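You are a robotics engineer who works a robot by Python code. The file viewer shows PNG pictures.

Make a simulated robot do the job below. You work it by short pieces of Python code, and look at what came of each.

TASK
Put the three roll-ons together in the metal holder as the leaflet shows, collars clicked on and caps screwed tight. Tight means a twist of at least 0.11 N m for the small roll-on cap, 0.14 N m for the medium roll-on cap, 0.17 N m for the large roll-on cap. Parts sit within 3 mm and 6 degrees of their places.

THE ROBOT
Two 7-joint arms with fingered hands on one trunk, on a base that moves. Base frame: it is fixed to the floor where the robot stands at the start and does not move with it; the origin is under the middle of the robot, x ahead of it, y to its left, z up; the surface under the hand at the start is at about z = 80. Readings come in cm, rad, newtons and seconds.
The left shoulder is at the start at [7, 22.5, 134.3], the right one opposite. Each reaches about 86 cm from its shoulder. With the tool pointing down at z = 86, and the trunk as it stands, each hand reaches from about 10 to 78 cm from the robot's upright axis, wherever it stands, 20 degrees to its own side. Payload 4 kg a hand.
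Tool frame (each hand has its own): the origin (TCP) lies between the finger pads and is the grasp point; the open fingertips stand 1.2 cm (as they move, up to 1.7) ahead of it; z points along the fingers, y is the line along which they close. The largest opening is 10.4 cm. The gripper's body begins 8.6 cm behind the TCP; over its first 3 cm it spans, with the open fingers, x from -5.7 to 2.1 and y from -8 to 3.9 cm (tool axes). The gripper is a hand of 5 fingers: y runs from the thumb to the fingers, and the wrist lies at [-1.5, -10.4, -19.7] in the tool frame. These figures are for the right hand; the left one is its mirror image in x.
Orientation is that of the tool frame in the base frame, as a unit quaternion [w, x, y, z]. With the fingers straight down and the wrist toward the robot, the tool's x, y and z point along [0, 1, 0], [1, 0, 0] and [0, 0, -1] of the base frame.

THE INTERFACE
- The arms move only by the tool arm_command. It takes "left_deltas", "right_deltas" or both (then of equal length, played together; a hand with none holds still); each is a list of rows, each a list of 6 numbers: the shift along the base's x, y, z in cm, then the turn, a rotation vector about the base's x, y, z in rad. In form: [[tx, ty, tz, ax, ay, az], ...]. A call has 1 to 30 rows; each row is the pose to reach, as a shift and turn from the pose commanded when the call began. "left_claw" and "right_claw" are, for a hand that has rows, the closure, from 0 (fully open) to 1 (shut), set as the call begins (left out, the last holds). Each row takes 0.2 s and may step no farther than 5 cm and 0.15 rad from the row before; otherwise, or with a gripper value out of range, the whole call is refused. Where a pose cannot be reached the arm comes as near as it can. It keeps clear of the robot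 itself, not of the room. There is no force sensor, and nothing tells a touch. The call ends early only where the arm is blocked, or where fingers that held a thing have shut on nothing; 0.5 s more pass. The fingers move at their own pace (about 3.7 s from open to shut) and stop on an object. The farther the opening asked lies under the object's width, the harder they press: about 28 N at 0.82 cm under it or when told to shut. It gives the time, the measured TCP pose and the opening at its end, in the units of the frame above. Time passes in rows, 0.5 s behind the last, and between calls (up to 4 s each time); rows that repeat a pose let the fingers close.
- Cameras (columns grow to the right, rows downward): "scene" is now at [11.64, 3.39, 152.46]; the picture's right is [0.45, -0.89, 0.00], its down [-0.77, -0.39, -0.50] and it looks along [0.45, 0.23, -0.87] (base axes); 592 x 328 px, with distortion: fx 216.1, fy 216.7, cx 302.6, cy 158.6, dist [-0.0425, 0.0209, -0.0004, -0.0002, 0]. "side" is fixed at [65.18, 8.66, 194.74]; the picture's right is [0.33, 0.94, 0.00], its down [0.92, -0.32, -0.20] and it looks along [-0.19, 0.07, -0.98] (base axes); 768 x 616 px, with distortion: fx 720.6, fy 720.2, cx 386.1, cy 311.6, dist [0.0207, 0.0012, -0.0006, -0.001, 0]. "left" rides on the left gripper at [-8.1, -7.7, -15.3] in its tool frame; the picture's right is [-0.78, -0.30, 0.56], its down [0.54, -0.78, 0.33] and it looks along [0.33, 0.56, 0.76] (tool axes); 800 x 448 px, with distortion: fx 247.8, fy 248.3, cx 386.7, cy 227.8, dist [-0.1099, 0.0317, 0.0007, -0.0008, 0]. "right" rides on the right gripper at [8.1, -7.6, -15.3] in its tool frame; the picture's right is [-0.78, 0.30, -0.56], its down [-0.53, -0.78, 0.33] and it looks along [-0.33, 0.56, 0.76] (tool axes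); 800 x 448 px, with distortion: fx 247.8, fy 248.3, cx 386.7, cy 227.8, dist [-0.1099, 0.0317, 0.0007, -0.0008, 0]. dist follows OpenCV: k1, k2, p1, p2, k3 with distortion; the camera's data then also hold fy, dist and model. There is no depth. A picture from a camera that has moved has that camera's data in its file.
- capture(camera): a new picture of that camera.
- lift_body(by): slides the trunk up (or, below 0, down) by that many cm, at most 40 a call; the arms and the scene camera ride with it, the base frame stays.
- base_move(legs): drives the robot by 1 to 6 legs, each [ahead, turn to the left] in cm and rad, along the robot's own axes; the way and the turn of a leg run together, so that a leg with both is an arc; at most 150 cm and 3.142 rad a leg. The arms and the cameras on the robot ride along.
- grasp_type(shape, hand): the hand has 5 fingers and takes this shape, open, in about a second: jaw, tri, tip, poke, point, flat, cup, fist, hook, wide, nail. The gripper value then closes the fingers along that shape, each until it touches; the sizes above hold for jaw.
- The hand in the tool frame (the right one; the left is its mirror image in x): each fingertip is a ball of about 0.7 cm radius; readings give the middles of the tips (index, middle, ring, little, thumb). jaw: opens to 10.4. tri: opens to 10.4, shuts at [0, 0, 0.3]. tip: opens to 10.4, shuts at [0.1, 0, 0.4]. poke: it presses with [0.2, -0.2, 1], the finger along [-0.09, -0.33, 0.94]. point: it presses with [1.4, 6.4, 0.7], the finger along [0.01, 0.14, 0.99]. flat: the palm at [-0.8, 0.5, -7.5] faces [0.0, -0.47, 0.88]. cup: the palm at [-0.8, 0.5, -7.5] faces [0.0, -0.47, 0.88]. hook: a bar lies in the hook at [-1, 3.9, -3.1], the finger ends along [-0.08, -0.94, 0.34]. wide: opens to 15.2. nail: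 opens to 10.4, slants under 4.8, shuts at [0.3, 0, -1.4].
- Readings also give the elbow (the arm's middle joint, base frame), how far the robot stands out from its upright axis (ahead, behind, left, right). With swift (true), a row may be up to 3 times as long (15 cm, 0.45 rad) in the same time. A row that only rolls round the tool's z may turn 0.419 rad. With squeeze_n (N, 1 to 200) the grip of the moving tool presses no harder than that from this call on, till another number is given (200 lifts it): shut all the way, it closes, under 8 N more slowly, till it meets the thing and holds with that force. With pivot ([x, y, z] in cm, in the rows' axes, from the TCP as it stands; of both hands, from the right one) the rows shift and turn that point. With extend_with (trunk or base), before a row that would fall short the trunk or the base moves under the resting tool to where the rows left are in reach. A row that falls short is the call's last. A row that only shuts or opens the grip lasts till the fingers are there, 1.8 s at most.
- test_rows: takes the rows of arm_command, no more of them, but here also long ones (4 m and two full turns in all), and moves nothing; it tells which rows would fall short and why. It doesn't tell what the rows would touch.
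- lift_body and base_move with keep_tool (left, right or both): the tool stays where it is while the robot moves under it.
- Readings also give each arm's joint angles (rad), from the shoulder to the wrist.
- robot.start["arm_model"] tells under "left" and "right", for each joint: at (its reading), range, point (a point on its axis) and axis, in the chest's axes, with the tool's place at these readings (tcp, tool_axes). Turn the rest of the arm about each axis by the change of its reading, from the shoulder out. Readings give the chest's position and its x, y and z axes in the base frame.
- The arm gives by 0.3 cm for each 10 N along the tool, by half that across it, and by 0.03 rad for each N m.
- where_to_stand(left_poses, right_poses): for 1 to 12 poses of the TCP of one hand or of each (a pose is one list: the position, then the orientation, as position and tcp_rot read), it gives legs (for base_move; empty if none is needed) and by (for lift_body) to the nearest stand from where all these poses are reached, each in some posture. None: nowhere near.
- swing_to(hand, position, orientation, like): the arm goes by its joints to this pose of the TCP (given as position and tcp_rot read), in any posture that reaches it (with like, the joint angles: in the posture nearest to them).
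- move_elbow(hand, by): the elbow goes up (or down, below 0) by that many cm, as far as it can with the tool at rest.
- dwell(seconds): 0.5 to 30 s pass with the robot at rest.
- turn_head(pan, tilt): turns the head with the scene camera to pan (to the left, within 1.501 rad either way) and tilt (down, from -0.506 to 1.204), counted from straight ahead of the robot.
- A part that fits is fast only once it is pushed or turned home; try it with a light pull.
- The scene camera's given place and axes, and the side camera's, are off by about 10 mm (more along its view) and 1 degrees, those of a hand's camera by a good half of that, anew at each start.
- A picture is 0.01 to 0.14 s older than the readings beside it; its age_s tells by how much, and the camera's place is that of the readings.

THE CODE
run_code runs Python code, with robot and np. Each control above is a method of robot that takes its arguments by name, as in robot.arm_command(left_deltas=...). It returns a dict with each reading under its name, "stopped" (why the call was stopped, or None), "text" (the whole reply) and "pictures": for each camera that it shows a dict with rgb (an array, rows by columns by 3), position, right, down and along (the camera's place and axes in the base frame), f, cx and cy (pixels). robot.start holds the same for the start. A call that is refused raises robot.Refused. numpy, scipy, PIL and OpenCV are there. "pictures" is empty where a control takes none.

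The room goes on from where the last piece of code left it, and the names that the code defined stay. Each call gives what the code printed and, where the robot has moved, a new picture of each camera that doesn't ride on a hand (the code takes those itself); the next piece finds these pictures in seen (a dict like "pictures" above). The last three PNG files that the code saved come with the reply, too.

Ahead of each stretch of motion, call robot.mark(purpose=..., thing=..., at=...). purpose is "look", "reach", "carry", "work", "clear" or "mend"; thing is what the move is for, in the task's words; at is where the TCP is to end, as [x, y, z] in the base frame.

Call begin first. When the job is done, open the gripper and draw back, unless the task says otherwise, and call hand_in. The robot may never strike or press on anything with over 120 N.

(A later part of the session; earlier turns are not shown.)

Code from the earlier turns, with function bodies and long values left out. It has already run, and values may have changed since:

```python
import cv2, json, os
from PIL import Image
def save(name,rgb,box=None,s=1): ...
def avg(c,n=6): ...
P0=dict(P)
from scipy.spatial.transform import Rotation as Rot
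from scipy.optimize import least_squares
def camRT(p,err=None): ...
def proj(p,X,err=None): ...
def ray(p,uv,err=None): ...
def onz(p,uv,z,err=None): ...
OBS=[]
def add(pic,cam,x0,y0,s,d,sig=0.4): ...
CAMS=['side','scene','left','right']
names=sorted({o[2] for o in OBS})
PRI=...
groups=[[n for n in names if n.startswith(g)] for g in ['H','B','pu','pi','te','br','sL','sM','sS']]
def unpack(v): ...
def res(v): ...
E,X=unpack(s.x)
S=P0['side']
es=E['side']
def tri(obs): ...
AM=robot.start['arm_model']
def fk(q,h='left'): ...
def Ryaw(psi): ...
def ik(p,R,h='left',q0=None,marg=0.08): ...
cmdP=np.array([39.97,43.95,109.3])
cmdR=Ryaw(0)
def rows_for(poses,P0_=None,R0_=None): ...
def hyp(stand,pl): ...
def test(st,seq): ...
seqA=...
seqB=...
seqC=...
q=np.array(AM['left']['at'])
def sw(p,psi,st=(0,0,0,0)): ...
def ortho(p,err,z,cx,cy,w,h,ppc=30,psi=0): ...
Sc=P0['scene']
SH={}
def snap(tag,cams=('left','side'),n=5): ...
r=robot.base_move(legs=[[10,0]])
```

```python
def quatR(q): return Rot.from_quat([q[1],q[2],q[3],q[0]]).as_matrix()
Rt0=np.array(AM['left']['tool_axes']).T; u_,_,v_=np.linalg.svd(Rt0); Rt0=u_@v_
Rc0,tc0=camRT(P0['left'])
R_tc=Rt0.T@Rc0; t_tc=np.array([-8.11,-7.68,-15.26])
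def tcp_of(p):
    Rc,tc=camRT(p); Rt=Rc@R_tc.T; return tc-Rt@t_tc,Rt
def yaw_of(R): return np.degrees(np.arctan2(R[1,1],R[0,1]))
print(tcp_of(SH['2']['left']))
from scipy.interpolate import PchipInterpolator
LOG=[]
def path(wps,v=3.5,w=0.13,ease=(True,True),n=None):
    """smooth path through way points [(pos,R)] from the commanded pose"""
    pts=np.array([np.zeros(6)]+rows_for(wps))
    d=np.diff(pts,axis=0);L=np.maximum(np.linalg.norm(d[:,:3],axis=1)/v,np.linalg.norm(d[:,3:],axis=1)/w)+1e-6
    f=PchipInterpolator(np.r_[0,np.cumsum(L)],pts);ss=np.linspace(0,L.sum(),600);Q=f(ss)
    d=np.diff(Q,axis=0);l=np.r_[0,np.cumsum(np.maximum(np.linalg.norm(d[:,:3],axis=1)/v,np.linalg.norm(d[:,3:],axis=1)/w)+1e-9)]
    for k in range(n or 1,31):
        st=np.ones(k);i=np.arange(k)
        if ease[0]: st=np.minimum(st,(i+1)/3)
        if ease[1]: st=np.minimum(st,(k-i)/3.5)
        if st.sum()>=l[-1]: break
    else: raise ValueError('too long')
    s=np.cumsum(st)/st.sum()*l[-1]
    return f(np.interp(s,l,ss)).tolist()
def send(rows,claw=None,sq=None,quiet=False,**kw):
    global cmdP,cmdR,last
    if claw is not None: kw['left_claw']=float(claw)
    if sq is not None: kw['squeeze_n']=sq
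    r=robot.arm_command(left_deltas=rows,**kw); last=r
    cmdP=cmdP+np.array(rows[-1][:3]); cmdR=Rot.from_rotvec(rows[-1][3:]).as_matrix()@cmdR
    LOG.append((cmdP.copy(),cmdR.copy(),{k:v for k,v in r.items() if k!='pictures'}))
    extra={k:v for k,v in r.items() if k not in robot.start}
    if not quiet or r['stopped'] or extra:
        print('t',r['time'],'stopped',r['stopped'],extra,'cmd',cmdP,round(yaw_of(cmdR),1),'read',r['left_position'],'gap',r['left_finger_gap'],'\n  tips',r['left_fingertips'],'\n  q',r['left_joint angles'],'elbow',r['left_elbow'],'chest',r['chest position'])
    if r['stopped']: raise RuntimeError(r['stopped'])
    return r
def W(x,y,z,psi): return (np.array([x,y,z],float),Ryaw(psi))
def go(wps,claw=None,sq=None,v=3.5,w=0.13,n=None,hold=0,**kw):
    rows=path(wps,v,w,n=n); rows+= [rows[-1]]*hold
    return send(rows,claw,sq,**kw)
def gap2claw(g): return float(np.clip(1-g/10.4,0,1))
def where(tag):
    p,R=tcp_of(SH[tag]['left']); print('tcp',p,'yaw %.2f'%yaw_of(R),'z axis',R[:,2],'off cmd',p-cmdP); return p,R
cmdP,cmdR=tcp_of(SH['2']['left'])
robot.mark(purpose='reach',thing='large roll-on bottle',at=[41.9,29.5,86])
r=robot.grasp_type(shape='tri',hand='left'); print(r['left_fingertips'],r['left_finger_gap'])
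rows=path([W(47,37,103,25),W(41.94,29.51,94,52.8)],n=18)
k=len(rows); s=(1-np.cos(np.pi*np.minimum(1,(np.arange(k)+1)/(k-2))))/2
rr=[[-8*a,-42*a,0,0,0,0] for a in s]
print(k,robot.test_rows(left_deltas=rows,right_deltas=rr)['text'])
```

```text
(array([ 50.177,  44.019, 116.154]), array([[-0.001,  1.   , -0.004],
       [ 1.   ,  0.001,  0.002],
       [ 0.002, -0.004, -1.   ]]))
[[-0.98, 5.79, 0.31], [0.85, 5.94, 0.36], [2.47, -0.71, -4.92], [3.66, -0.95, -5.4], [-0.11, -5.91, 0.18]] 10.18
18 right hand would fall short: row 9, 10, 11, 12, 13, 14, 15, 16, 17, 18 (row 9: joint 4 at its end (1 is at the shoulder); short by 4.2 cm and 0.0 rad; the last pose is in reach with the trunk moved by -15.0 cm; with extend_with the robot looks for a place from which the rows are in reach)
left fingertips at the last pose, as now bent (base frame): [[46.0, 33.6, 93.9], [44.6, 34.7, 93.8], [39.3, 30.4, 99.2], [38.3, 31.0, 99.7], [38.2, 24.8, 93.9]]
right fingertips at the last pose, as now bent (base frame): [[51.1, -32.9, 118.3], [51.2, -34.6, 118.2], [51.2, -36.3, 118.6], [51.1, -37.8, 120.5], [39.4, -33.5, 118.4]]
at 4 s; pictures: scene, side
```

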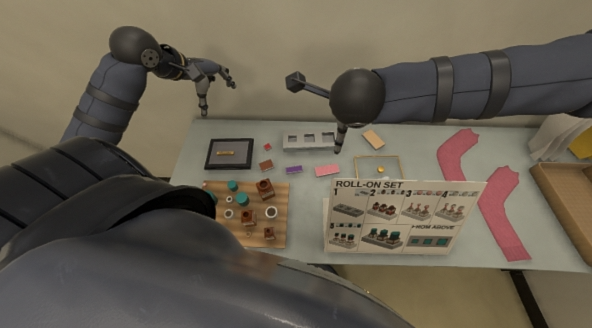

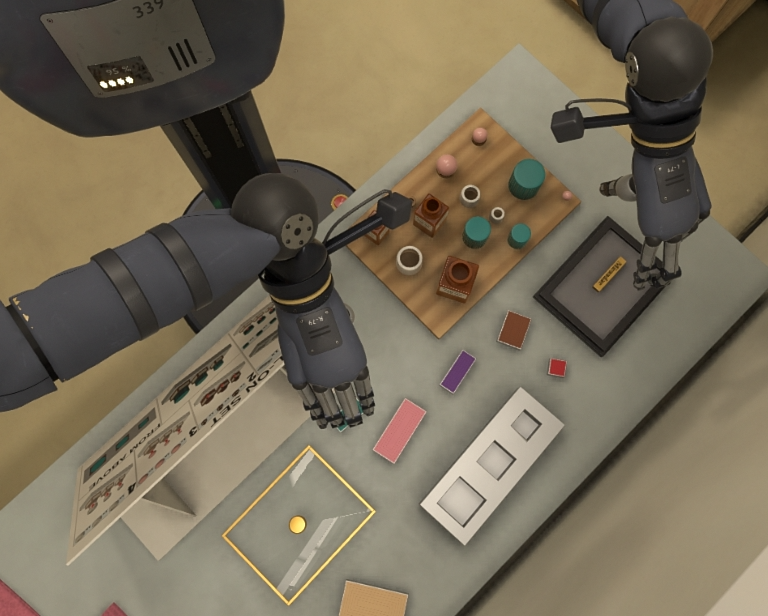

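```python
snap('2b',CAMS); cmdP,cmdR=where('2b')
rows=path([W(47,37,103,25),W(41.7,29.7,94,52.8)],n=18)
k=len(rows); s=(1-np.cos(np.pi*np.minimum(1,(np.arange(k)+1)/(k-2))))/2
rr=[[-1*a,-42*a,0,0,0,0] for a in s]
t=robot.test_rows(left_deltas=rows,right_deltas=rr)['text'];print(t)
if t.startswith('every'):
    r=send(rows,claw=gap2claw(7.2),right_deltas=rr); print(r['right_position'],r['right_elbow'])
```

```text
tcp [ 49.806  44.015 116.316] yaw -0.02 z axis [-0.     0.001 -1.   ] off cmd [-0.371 -0.003  0.162]
every row is in reach
left fingertips at the last pose, as now bent (base frame): [[46.1, 33.8, 93.7], [44.8, 34.9, 93.6], [39.4, 30.6, 99.0], [38.5, 31.2, 99.5], [38.3, 25.0, 93.8]]
right fingertips at the last pose, as now bent (base frame): [[58.1, -32.9, 118.3], [58.2, -34.6, 118.2], [58.2, -36.3, 118.6], [58.1, -37.8, 120.5], [46.4, -33.5, 118.4]]
t 8.2 stopped None {"left joints allow a turn about the tool's z of": [1.745, -0.873], "right joints allow a turn about the tool's z of": [5.585, -0.349]} cmd [41.7 29.7 94. ] 52.8 read [41.83, 29.92, 94.12] gap 7.33 
  tips [[-0.82, 4.27, 0.43], [0.92, 4.35, 0.33], [2.49, -0.68, -5.5], [3.58, -0.74, -6.25], [0.03, -4.43, 0.35]] 
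  q [-0.466, 0.227, -0.14, 2.206, -0.457, -1.443, 1.168] elbow [4.34, 29.7, 111.44] chest [10.07, 0.03, 141.24]
[52.4, -33.62, 118.61] [18.68, -55.37, 140.87]
at 8 s; pictures: scene, side
```

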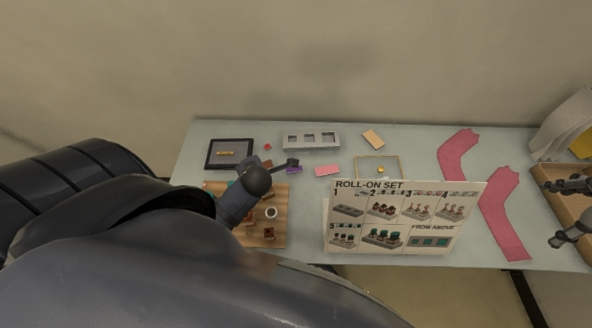

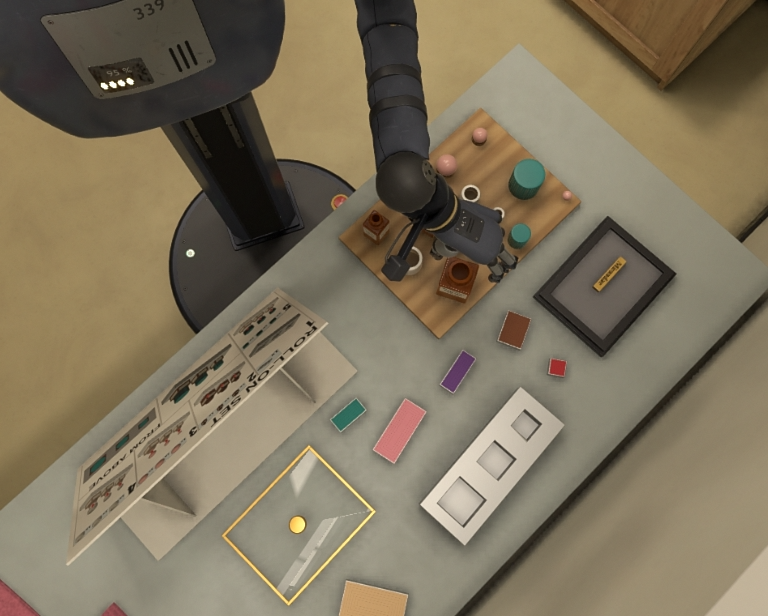

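```python
snap('3',CAMS); where('3')
save('a.png',SH['3']['left']['rgb'],None,1.9)
```

```text
tcp [41.787 29.815 94.116] yaw 52.87 z axis [ 0.002 -0.001 -1.   ] off cmd [0.087 0.115 0.116]
at 8 s; pictures: a.png
```

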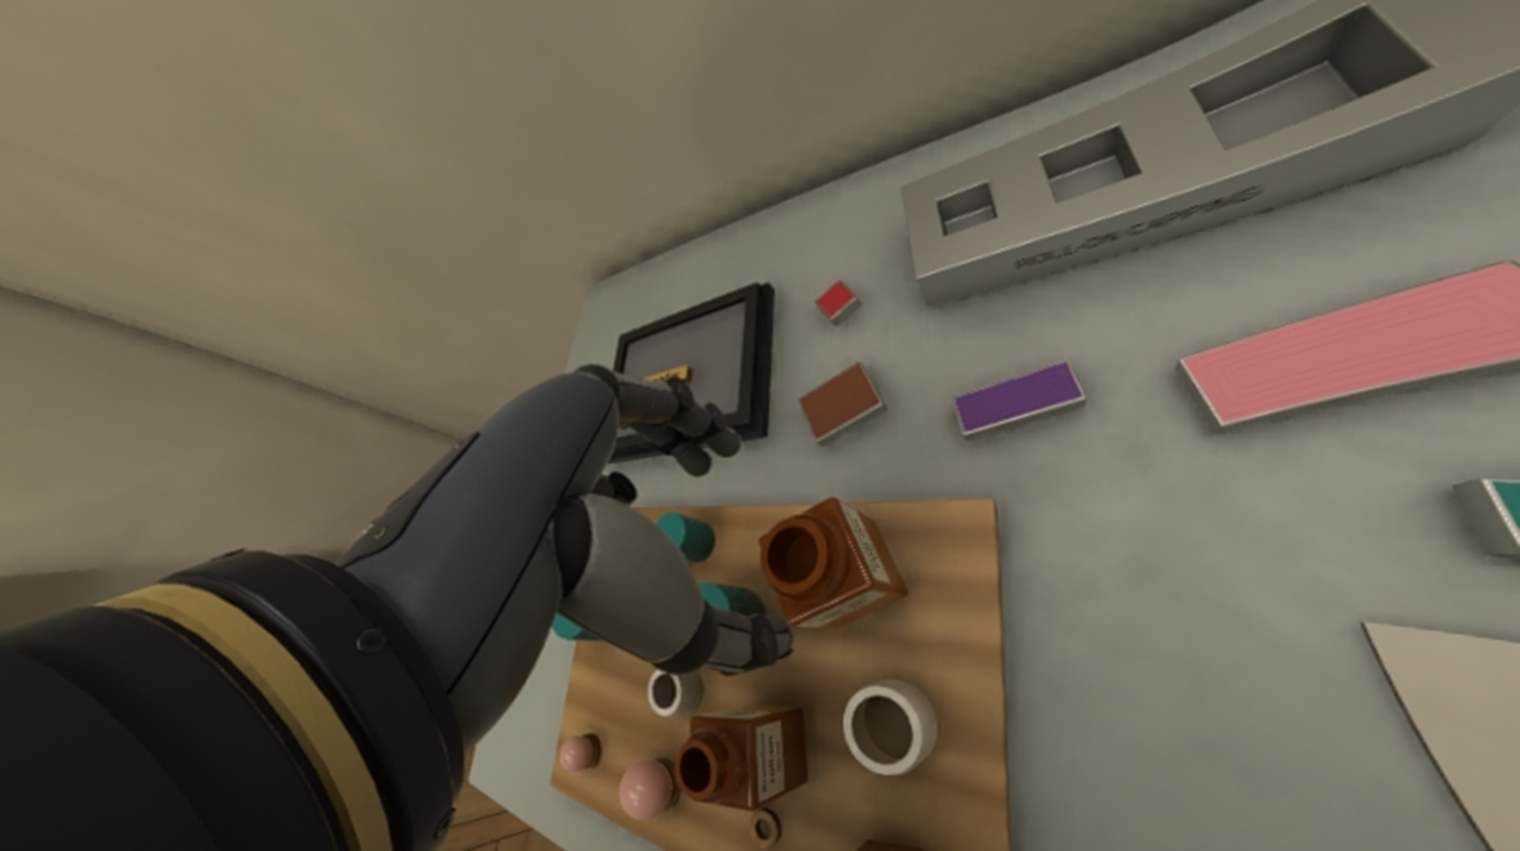

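```python
from scipy.ndimage import map_coordinates, gaussian_filter
import copy
def rectfit(ns):
    c=np.array([X[n] for n in ns]); m=c.mean(0)   # order nl, fl, fr, nr
    a=(c[1]+c[2]-c[0]-c[3])/2; b=(c[0]+c[1]-c[2]-c[3])/2
    return dict(x=m[0],y=m[1],z=m[2],yaw=np.degrees(np.arctan2(b[1],b[0]))-90,a=np.linalg.norm(a),b=np.linalg.norm(b))
M={}
for n in ['pu','pi','te','br']: M[n]=dict(rectfit([n+s for s in('nl','fl','fr','nr')]),type='tile')
M['board']=dict(rectfit(['B3','B4','B1','B2']),type='board')
M['H']=dict(rectfit(['Hnl','Hfl','Hfr','Hnr']),type='holder',oL=-7.4,oM=0.75,oS=7.9,wL=5.33,wM=4.35,wS=3.5,zf=81.4)
for k,yw,w,ro,ri in [('L',52.8,5.0,1.9,1.45),('M',34.2,4.05,1.42,1.0),('S',34.1,3.1,1.0,0.6)]:
    c=X['bot'+k]; M['bot'+k]=dict(type='bottle',x=c[0],y=c[1],z=c[2],yaw=yw,w=w,ro=ro,ri=ri,hs=c[2]-X['s%s1'%k][2],h=c[2]-80.7,tx=0.,ty=0.)
for k,ro,ri in [('L',2.1,1.55),('M',1.6,1.1),('S',1.15,0.65)]:
    c=X['col'+k]; M['col'+k]=dict(type='collar',x=c[0],y=c[1],z=c[2],ro=ro,ri=ri,h=c[2]-80.7,tx=0.,ty=0.)
for k,ro in [('L',2.55),('M',2.05),('S',1.6)]:
    c=X['cap'+k]; M['cap'+k]=dict(type='cap',x=c[0],y=c[1],z=c[2],ro=ro,h=c[2]-80.7,tx=0.,ty=0.)
for k,c,ro in [('L',X['balL'],1.72),('M',[18.82,42.43,82.3],1.2),('S',X['balS'],.78)]:
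    M['bal'+k]=dict(type='ball',x=c[0],y=c[1],z=c[2],ro=ro)
def frame(o):
    R=Rot.from_rotvec([o.get('tx',0),o.get('ty',0),0]).as_matrix()@Rot.from_euler('z',o.get('yaw',0),degrees=True).as_matrix()
    return np.array([o['x'],o['y'],o['z']]),R
def seg(p,q,n,m=.12):
    s=np.linspace(m,1-m,n)[:,None];p=np.array(p,float);q=np.array(q,float)
    return p+s*(q-p),np.tile((q-p)/np.linalg.norm(q-p),(n,1))
def rect(a,b,z,n,oy=0):
    c=[(-a/2,oy+b/2,z),(a/2,oy+b/2,z),(a/2,oy-b/2,z),(-a/2,oy-b/2,z)]
    return [seg(c[i],c[(i+1)%4],n) for i in range(4)]
def circ(r,z,n=36):
    a=np.arange(n)*2*np.pi/n
    return np.c_[r*np.cos(a),r*np.sin(a),np.full(n,z)],np.c_[-np.sin(a),np.cos(a),np.zeros(n)]
def cylsil(r,z0,z1,cl,n=7):
    d=np.hypot(cl[0],cl[1]);a=np.arctan2(cl[1],cl[0]);b=np.arccos(min(1,r/d))
    return [seg((r*np.cos(a+s*b),r*np.sin(a+s*b),z0),(r*np.cos(a+s*b),r*np.sin(a+s*b),z1),n) for s in(-1,1)]
def curves(o,cam):
    c,R=frame(o);cl=(cam-c)@R;t=o['type']
    if t=='tile': L=rect(o['a'],o['b'],0,7)
    elif t=='board': L=rect(o['a'],o['b'],0,20)
    elif t=='holder':
        L=rect(o['a'],o['b'],0,20)
        for k in 'LMS': L+=rect(o['w'+k],o['w'+k],0,8,o['o'+k])+rect(o['w'+k],o['w'+k],o['zf']-o['z'],3,o['o'+k])
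    elif t=='bottle':
        w=o['w'];L=[circ(o['ro'],0),circ(o['ri'],0)]+rect(w,w,-o['hs'],8)+rect(w,w,-o['h'],8)+[seg((i*w/2,j*w/2,-o['hs']),(i*w/2,j*w/2,-o['h']),10) for i in(-1,1) for j in(-1,1)]
    elif t=='collar': L=[circ(o['ro'],0),circ(o['ri'],0),circ(o['ro'],-o['h'])]+cylsil(o['ro'],0,-o['h'],cl)
    elif t=='cap': L=[circ(o['ro'],0),circ(o['ro'],-o['h'])]+cylsil(o['ro'],0,-o['h'],cl,10)
    elif t=='ball':
        d=np.linalg.norm(cl);n=cl/d;r=o['ro'];e1=np.cross(n,[1,0,0.]);e1/=np.linalg.norm(e1);B=np.array([e1,np.cross(n,e1),n])
        p,tt=circ(r*np.sqrt(1-r*r/d/d),r*r/d);L=[(p@B,tt@B)]
    return np.concatenate([l[0] for l in L])@R.T+c,np.concatenate([l[1] for l in L])@R.T
def inside(o,Q,e=0.03):
    c,R=frame(o);q=(Q-c)@R;t=o['type'];x,y,z=q[...,0],q[...,1],q[...,2];r=np.hypot(x,y)
    if t=='holder':
        m=(abs(x)<o['a']/2-e)&(abs(y)<o['b']/2-e)&(z<-e)&(z>-3.6)
        for k in 'LMS': m&=~((abs(x)<o['w'+k]/2+e)&(abs(y-o['o'+k])<o['w'+k]/2+e)&(z>o['zf']-o['z']-e))
        return m
    if t=='bottle': return ((abs(x)<o['w']/2-e)&(abs(y)<o['w']/2-e)&(z<-o['hs']-e)&(z>-o['h']))|((r<o['ro']-e)&(z<-e)&(z>-o['hs']))
    if t in('collar','cap'): return (r<o['ro']-e)&(z<-e)&(z>-o['h'])
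    if t=='ball': return np.linalg.norm(q,axis=-1)<o['ro']-e
    return np.zeros(Q.shape[:-1],bool)
HANDPOLY=np.array([(0,630),(235,540),(345,550),(500,395),(580,358),(625,372),(620,470),(645,505),(690,560),(722,612),(722,660),(690,680),(650,668),(560,618),(520,690),(470,750),(465,851),(0,851)])/1.9
def handmask(p):
    if 'mask' in p: return p['mask']
    m=np.zeros(p['rgb'].shape[:2],np.uint8)
    if p.get('cam')=='left':
        cv2.fillPoly(m,[HANDPOLY.astype(np.int32)],1)
        T,Rt=tcp_of(p);tips=np.array(p['tips'])
        for i,base,th in[(0,(320,208),27),(1,(322,222),24),(4,(335,305),34)]:
            uv=proj(p,T+Rt@tips[i],E['left'])[0];cv2.line(m,base,tuple(int(round(a)) for a in uv),1,th)
    p['mask']=m;return m
def measure(p,o,others,err,rng=2.5,thr=4):
    Rc,tc=camRT(p,err);Q,T=curves(o,tc)
    ok=((Q-tc)@Rc[:,2])>0.3*np.linalg.norm(Q-tc,axis=1)
    uv=proj(p,Q,err);t2=proj(p,Q+.01*T,err)-uv;t2/=np.linalg.norm(t2,axis=1)[:,None]+1e-12;n=np.c_[t2[:,1],-t2[:,0]]
    h,w=p['rgb'].shape[:2];ok&=(uv[:,0]>4)&(uv[:,0]<w-5)&(uv[:,1]>4)&(uv[:,1]<h-5)
    d=tc-Q;d/=np.linalg.norm(d,axis=1)[:,None];RR=Q[:,None]+d[:,None]*np.r_[np.arange(.1,2,.1),np.arange(2,14,.3)][None,:,None]
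    for b in others: ok&=~inside(b,RR).any(1)
    m=handmask(p);ii=np.clip(uv,0,[w-1,h-1]).round().astype(int);ok&=m[ii[:,1],ii[:,0]]==0
    idx=np.where(ok)[0]
    if rng==0: return idx,uv[idx],n[idx],None
    if len(idx)==0: return idx,uv[idx],n[idx],np.zeros(0)
    if 'sm' not in p: p['sm']=gaussian_filter(p['rgb'].astype(float),(.5,.5,0))
    s=np.arange(-rng-.5,rng+.51,.1);G=uv[idx,None]+n[idx,None]*s[None,:,None]
    I=np.stack([map_coordinates(p['sm'][...,c],[G[...,1],G[...,0]],order=1) for c in range(3)],-1)
    if o['type']=='tile': I=I/I.sum(-1,keepdims=True)*400
    g=np.linalg.norm(I[:,10:]-I[:,:-10],axis=-1);g=gaussian_filter(g,(0,2.5),mode='nearest');ss=s[5:-5]
    j=g.argmax(1);gm=g.max(1);k=(gm>thr)&(j>0)&(j<len(ss)-1)
    return idx[k],(uv[idx]+n[idx]*ss[j][:,None])[k],n[idx][k],np.minimum(1,gm[k]/20)
def overlay(name,p,objs,err,box=None,s=2,pts=None,found=False):
    h,w=p['rgb'].shape[:2];box=box or (0,0,w,h)
    im=np.array(Image.fromarray(p['rgb']).crop(box).resize((int((box[2]-box[0])*s),int((box[3]-box[1])*s)),Image.LANCZOS))
    f=lambda u:tuple(int(round(a)) for a in (u+.5-box[:2])*s-.5)
    for o in objs:
        idx,uv,n,_=measure(p,o,objs,err,0)
        for u in uv: cv2.circle(im,f(u),1 if s<4 else 2,(0,255,0),-1)
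    if pts is not None:
        for u in proj(p,pts,err): cv2.drawMarker(im,f(u),(255,255,0),cv2.MARKER_CROSS,10,1)
    if name: Image.fromarray(im).save(name)
    return im
def tag(t,tips):
    for c,p in SH[t].items(): p['cam']=c;p['tips']=tips
for t in('0','1','2'): tag(t,robot.start['left_fingertips'])
tag('2b',[[-0.98, 5.79, 0.31], [0.85, 5.94, 0.36], [2.47, -0.71, -4.92], [3.66, -0.95, -5.4], [-0.11, -5.91, 0.18]]);tag('3',last['left_fingertips'])
def snap(t,cams=('left','side'),n=5):
    SH[t]={c:avg(c,n) for c in cams}; tag(t,last['left_fingertips']); return SH[t]
def tipsW(p):
    T,Rt=tcp_of(p);return T+np.array(p['tips'])@Rt.T
p=SH['3']['left']
overlay('a.png',p,list(M.values()),E['left'],(270,0,800,448),3,tipsW(p))
overlay('b.png',p,list(M.values()),E['left'],(310,180,510,380),7,tipsW(p));
```

```text
at 8 s; pictures: a.png, b.png
```

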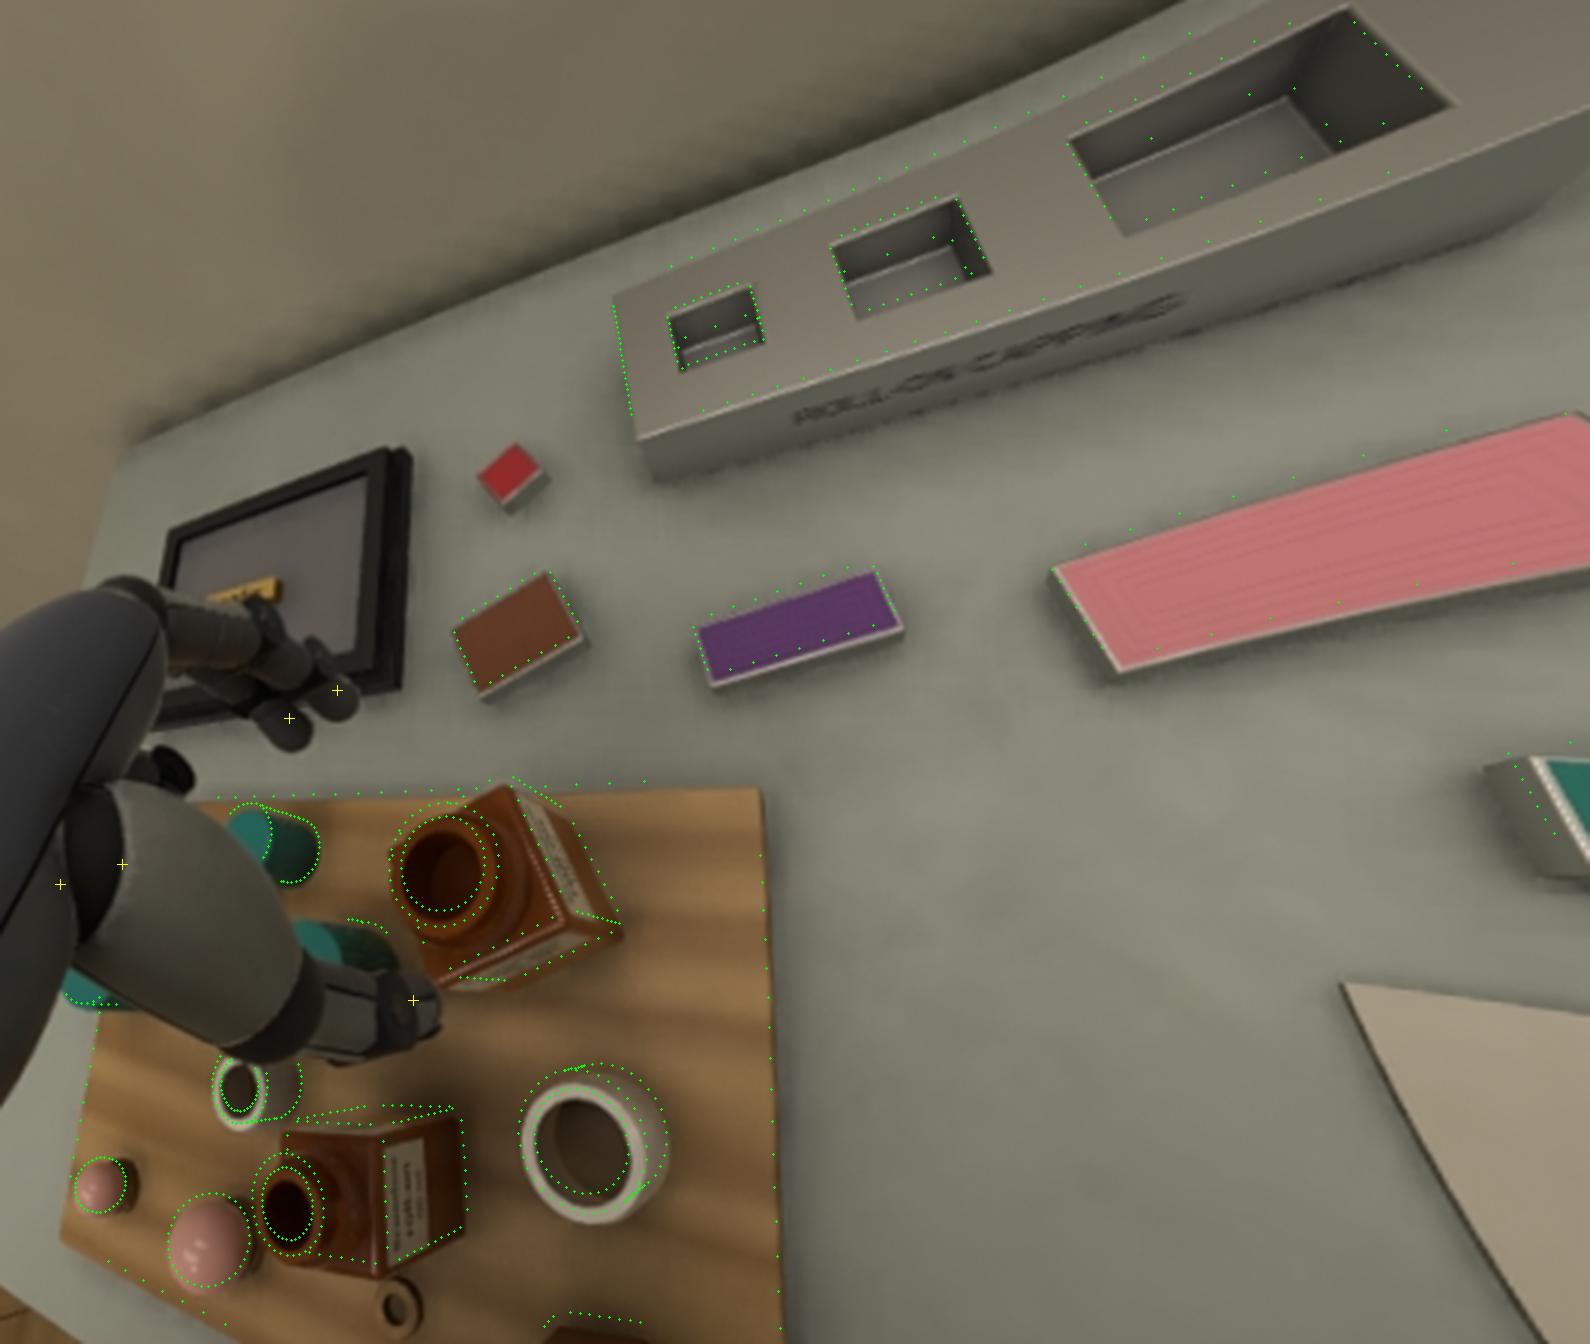

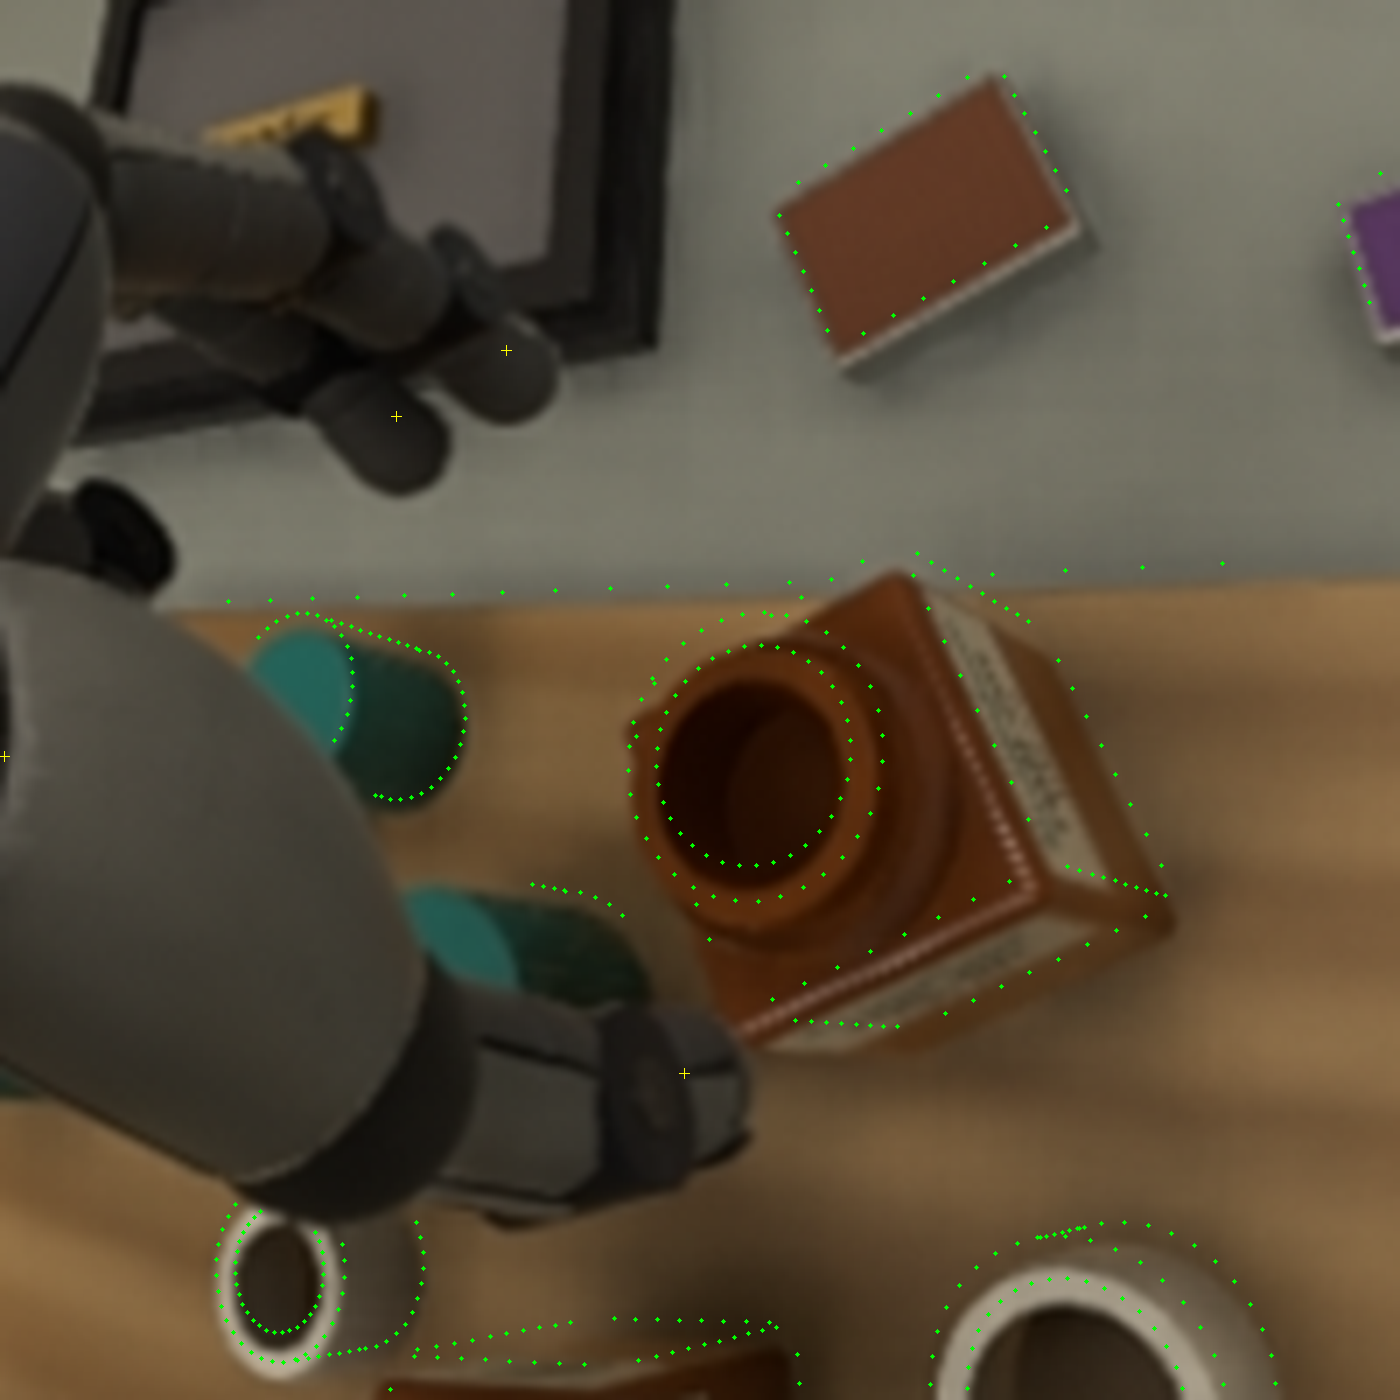

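```python
p=SH['3']['left']
add(p,'left',270,0,3,dict(Hfl=(613,296),Hnl=(637,439),HSfl=(668,318),HSfr=(753,286),HSnr=(765,344),HSnl=(680,375),HMfl=(830,246),HMfr=(959,197),HMnr=(993,272),HMnl=(857,320),HLfl=(1067,140),HLfr=(1348,6),HLnr=(1454,103),HLnl=(1126,236),pufl=(696,630),pufr=(877,571),punr=(903,629),punl=(712,685),pifl=(1052,569),pinl=(1120,671),pifr=(1577,412),red=(508,472),B1=(760,787),B3=(60,1238),leaf=(1342,983),colL=(582,1151),colM=(239,1091),botM=(289,1213),ring=(397,1310)),.6)
add(p,'left',310,180,7,dict(brfl=(776,214),brfr=(995,76),brnr=(1080,224),brnl=(841,364),botL=(752,783),sL4=(1040,893),sL3=(901,568),sL2=(626,729)),.5)
TIP=[(p,tipsW(p)[0],np.array([310+505/7-.5,180+371/7-.5])),(p,tipsW(p)[1],np.array([310+399/7-.5,180+442/7-.5]))]
pics=[]
for o in OBS:
    if not any(o[0] is q for q in pics): pics.append(o[0])
def res(v):
    E,X=unpack(v); r=[]
    for q in pics:
        oo=[o for o in OBS if o[0] is q]
        r.append(((proj(q,np.array([X[o[2]] for o in oo]),E[oo[0][1]])-np.array([o[3] for o in oo]))/np.array([o[4] for o in oo])[:,None]).ravel())
    for c in CAMS: r.append(E[c]/PRI[c])
    for g in groups:
        z=np.array([X[n][2] for n in g]); r.append((z-z.mean())/0.02)
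    for q,x,uv in TIP: r.append((proj(q,x,E['left'])[0]-uv)/.7)
    return np.concatenate(r)
Xold=copy.deepcopy(X)
s=least_squares(res,np.r_[np.concatenate([E[c] for c in CAMS]),np.concatenate([X[n] for n in names])],loss='soft_l1')
E,X=unpack(s.x);print(np.sqrt(np.mean(s.fun**2)),s.fun[-4:])
C=np.linalg.inv(s.jac.T@s.jac)
for i,c in enumerate(CAMS): print(c,E[c],np.sqrt(np.diag(C))[6*i:6*i+6])
for n,o in M.items():
    near=sorted(names,key=lambda k:np.linalg.norm(Xold[k][:2]-[o['x'],o['y']]))[:4]
    d=np.mean([X[k]-Xold[k] for k in near],0);o['x']+=d[0];o['y']+=d[1];o['z']+=d[2];print(n,d)
def globalfit(plist,rng,iters=2,keys=None,tipw=3):
    var=[(n,k) for n,o in M.items() for k in o if k not in('type','tx','ty') and (keys is None or n in keys)]
    col={v:24+i for i,v in enumerate(var)};N=24+len(var)
    for it in range(iters):
        A=np.zeros((N,N));b=np.zeros(N);stat=[]
        for p,ns in plist:
            c=p['cam'];ci=6*CAMS.index(c);e=E[c];tc=camRT(p,e)[1];rs=[]
            for n in ns:
                o=M[n];idx,uv,nn,w=measure(p,o,[M[k] for k in ns]+p.get('occ',[]),e,rng)
                if len(idx)<4: continue
                Q=curves(o,tc)[0][idx];f=lambda Q,e:((proj(p,Q,e)-uv)*nn).sum(1)
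                r=f(Q,e);J=np.zeros((len(r),N));rs.append(r)
                for j in range(6):
                    e2=e.copy();e2[j]+=1e-5;J[:,ci+j]=(f(Q,e2)-r)/1e-5
                for k in o:
                    if (n,k) in col:
                        o2=dict(o);o2[k]+=1e-4;J[:,col[n,k]]=(f(curves(o2,tc)[0][idx],e)-r)/1e-4
                ww=w/(1+(r/(rng/3))**2)/0.8**2
                A+=J.T@(J*ww[:,None]);b+=J.T@(r*ww)
            stat.append(round(float(np.median(abs(np.concatenate(rs)))),2))
        for q,x,uv in TIP:
            e=E['left'];r=proj(q,x,e)[0]-uv;J=np.zeros((2,N))
            for j in range(6):
                e2=e.copy();e2[j]+=1e-5;J[:,12+j]=(proj(q,x,e2)[0]-uv-r)/1e-5
            A+=tipw*J.T@J;b+=tipw*J.T@r
        for i,c in enumerate(CAMS):
            for j in range(6): A[6*i+j,6*i+j]+=1/PRI[c][j]**2;b[6*i+j]+=E[c][j]/PRI[c][j]**2
        A[24:,24:]+=np.eye(N-24)*.05
        d=-np.linalg.solve(A,b)
        for i,c in enumerate(CAMS): E[c]=E[c]+d[6*i:6*i+6]
        for v in var: M[v[0]][v[1]]+=d[col[v]]
        print(rng,stat)
    print('tips',[proj(q,x,E['left'])[0]-uv for q,x,uv in TIP])
def show(o): return {k:(round(float(v),3) if k!='type' else v) for k,v in o.items()}
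PL=[(SH[t][c],list(M)) for t,c in [('0','side'),('0','left'),('1','left'),('2b','left'),('3','left'),('0','right'),('1','right'),('2b','right'),('0','scene')]]
globalfit(PL,2.5,2);globalfit(PL,1.5,3)
for c in CAMS: print(c,E[c])
for n in M: print(n,show(M[n]))
overlay('a.png',p,list(M.values()),E['left'],(270,0,800,448),3,tipsW(p))
overlay('b.png',p,list(M.values()),E['left'],(310,180,510,380),7,tipsW(p));
```

```text
0.6621219682693471 [-0.22   1.628 -0.6    0.108]
side [ 0.229 -0.8   -1.821 -0.     0.001  0.003] [0.416 0.452 0.388 0.004 0.004 0.005]
scene [-0.777  0.99   0.336  0.004  0.008  0.012] [0.484 0.511 0.379 0.006 0.006 0.006]
left [ 0.134 -0.501 -1.122  0.008 -0.006  0.004] [0.078 0.1   0.192 0.003 0.002 0.004]
right [ 0.54   0.114  0.1    0.001  0.001 -0.002] [0.23  0.156 0.145 0.004 0.003 0.004]
pu [ 0.042 -0.523  0.379]
pi [ 0.012 -0.604  0.437]
te [-0.026 -0.572  0.449]
br [ 0.079 -0.469  0.436]
board [ 0.002 -0.383  0.379]
H [ 0.092 -0.562  0.464]
botL [-0.006 -0.448  0.467]
botM [-0.027 -0.391  0.39 ]
botS [-0.057 -0.412  0.421]
colL [-0.023 -0.424  0.423]
colM [ 0.015 -0.379  0.384]
colS [ 0.035 -0.388  0.379]
capL [ 0.051 -0.361  0.351]
capM [ 0.012 -0.407  0.41 ]
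capS [ 0.027 -0.406  0.397]
balL [-0.001 -0.38   0.397]
balM [ 0.048 -0.341  0.366]
balS [ 0.075 -0.364  0.344]
2.5 [0.5, 0.6, 0.9, 0.8, 0.6, 0.5, 0.9, 1.0, 0.5]
2.5 [0.3, 0.3, 0.5, 0.2, 0.3, 0.3, 0.5, 0.6, 0.4]
tips [array([-0.303,  1.463]), array([-0.656,  0.275])]
1.5 [0.2, 0.3, 0.4, 0.2, 0.3, 0.3, 0.4, 0.4, 0.3]
1.5 [0.2, 0.2, 0.4, 0.2, 0.2, 0.3, 0.4, 0.4, 0.3]
1.5 [0.2, 0.2, 0.3, 0.2, 0.2, 0.3, 0.4, 0.4, 0.3]
tips [array([-0.052,  0.94 ]), array([-0.417, -0.235])]
side [-0.092 -1.273 -1.278 -0.005  0.004 -0.001]
scene [-0.696  0.393  0.358  0.     0.009  0.001]
left [ 0.08  -0.436 -1.121  0.01  -0.004 -0.005]
right [0.589 0.542 0.14  0.014 0.001 0.002]
pu {'x': 55.366, 'y': 24.63, 'z': 81.784, 'yaw': 36.875, 'a': 2.123, 'b': 6.329, 'type': 'tile'}
pi {'x': 60.934, 'y': 12.75, 'z': 82.092, 'yaw': 38.016, 'a': 3.942, 'b': 9.399, 'type': 'tile'}
te {'x': 56.088, 'y': 5.902, 'z': 81.879, 'yaw': 21.38, 'a': 2.148, 'b': 4.899, 'type': 'tile'}
br {'x': 51.996, 'y': 35.613, 'z': 81.709, 'yaw': 49.711, 'a': 3.499, 'b': 4.943, 'type': 'tile'}
board {'x': 31.504, 'y': 33.938, 'z': 81.457, 'yaw': 24.67, 'a': 23.657, 'b': 33.619, 'type': 'board'}
H {'x': 70.603, 'y': 24.375, 'z': 84.24, 'yaw': 29.179, 'a': 8.894, 'b': 23.777, 'type': 'holder', 'oL': -7.37, 'oM': 0.804, 'oS': 7.958, 'wL': 5.367, 'wM': 4.35, 'wS': 3.461, 'zf': 82.017}
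botL {'type': 'bottle', 'x': 41.766, 'y': 29.144, 'z': 89.873, 'yaw': 52.377, 'w': 5.061, 'ro': 1.793, 'ri': 1.365, 'hs': 2.174, 'h': 8.416, 'tx': 0.0, 'ty': 0.0}
botM {'type': 'bottle', 'x': 30.248, 'y': 28.832, 'z': 89.413, 'yaw': 35.132, 'w': 4.079, 'ro': 1.312, 'ri': 0.971, 'hs': 2.461, 'h': 7.966, 'tx': 0.0, 'ty': 0.0}
botS {'type': 'bottle', 'x': 29.154, 'y': 19.827, 'z': 88.927, 'yaw': 34.515, 'w': 3.01, 'ro': 0.905, 'ri': 0.604, 'hs': 1.893, 'h': 7.64, 'tx': 0.0, 'ty': 0.0}
colL {'type': 'collar', 'x': 35.754, 'y': 23.283, 'z': 84.209, 'ro': 2.027, 'ri': 1.565, 'h': 3.338, 'tx': 0.0, 'ty': 0.0}
colM {'type': 'collar', 'x': 28.534, 'y': 36.613, 'z': 83.487, 'ro': 1.533, 'ri': 1.101, 'h': 2.547, 'tx': 0.0, 'ty': 0.0}
colS {'type': 'collar', 'x': 33.104, 'y': 39.712, 'z': 82.967, 'ro': 1.072, 'ri': 0.685, 'h': 2.136, 'tx': 0.0, 'ty': 0.0}
capL {'type': 'cap', 'x': 29.378, 'y': 46.122, 'z': 86.335, 'ro': 2.543, 'h': 5.297, 'tx': 0.0, 'ty': 0.0}
capM {'type': 'cap', 'x': 35.161, 'y': 35.072, 'z': 85.599, 'ro': 2.011, 'h': 4.388, 'tx': 0.0, 'ty': 0.0}
capS {'type': 'cap', 'x': 37.941, 'y': 41.581, 'z': 84.845, 'ro': 1.572, 'h': 3.633, 'tx': 0.0, 'ty': 0.0}
balL {'type': 'ball', 'x': 22.32, 'y': 34.699, 'z': 82.956, 'ro': 1.724}
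balM {'type': 'ball', 'x': 18.969, 'y': 42.014, 'z': 82.485, 'ro': 1.224}
balS {'type': 'ball', 'x': 33.649, 'y': 51.995, 'z': 82.343, 'ro': 0.625}
at 8 s; pictures: a.png, b.png
```

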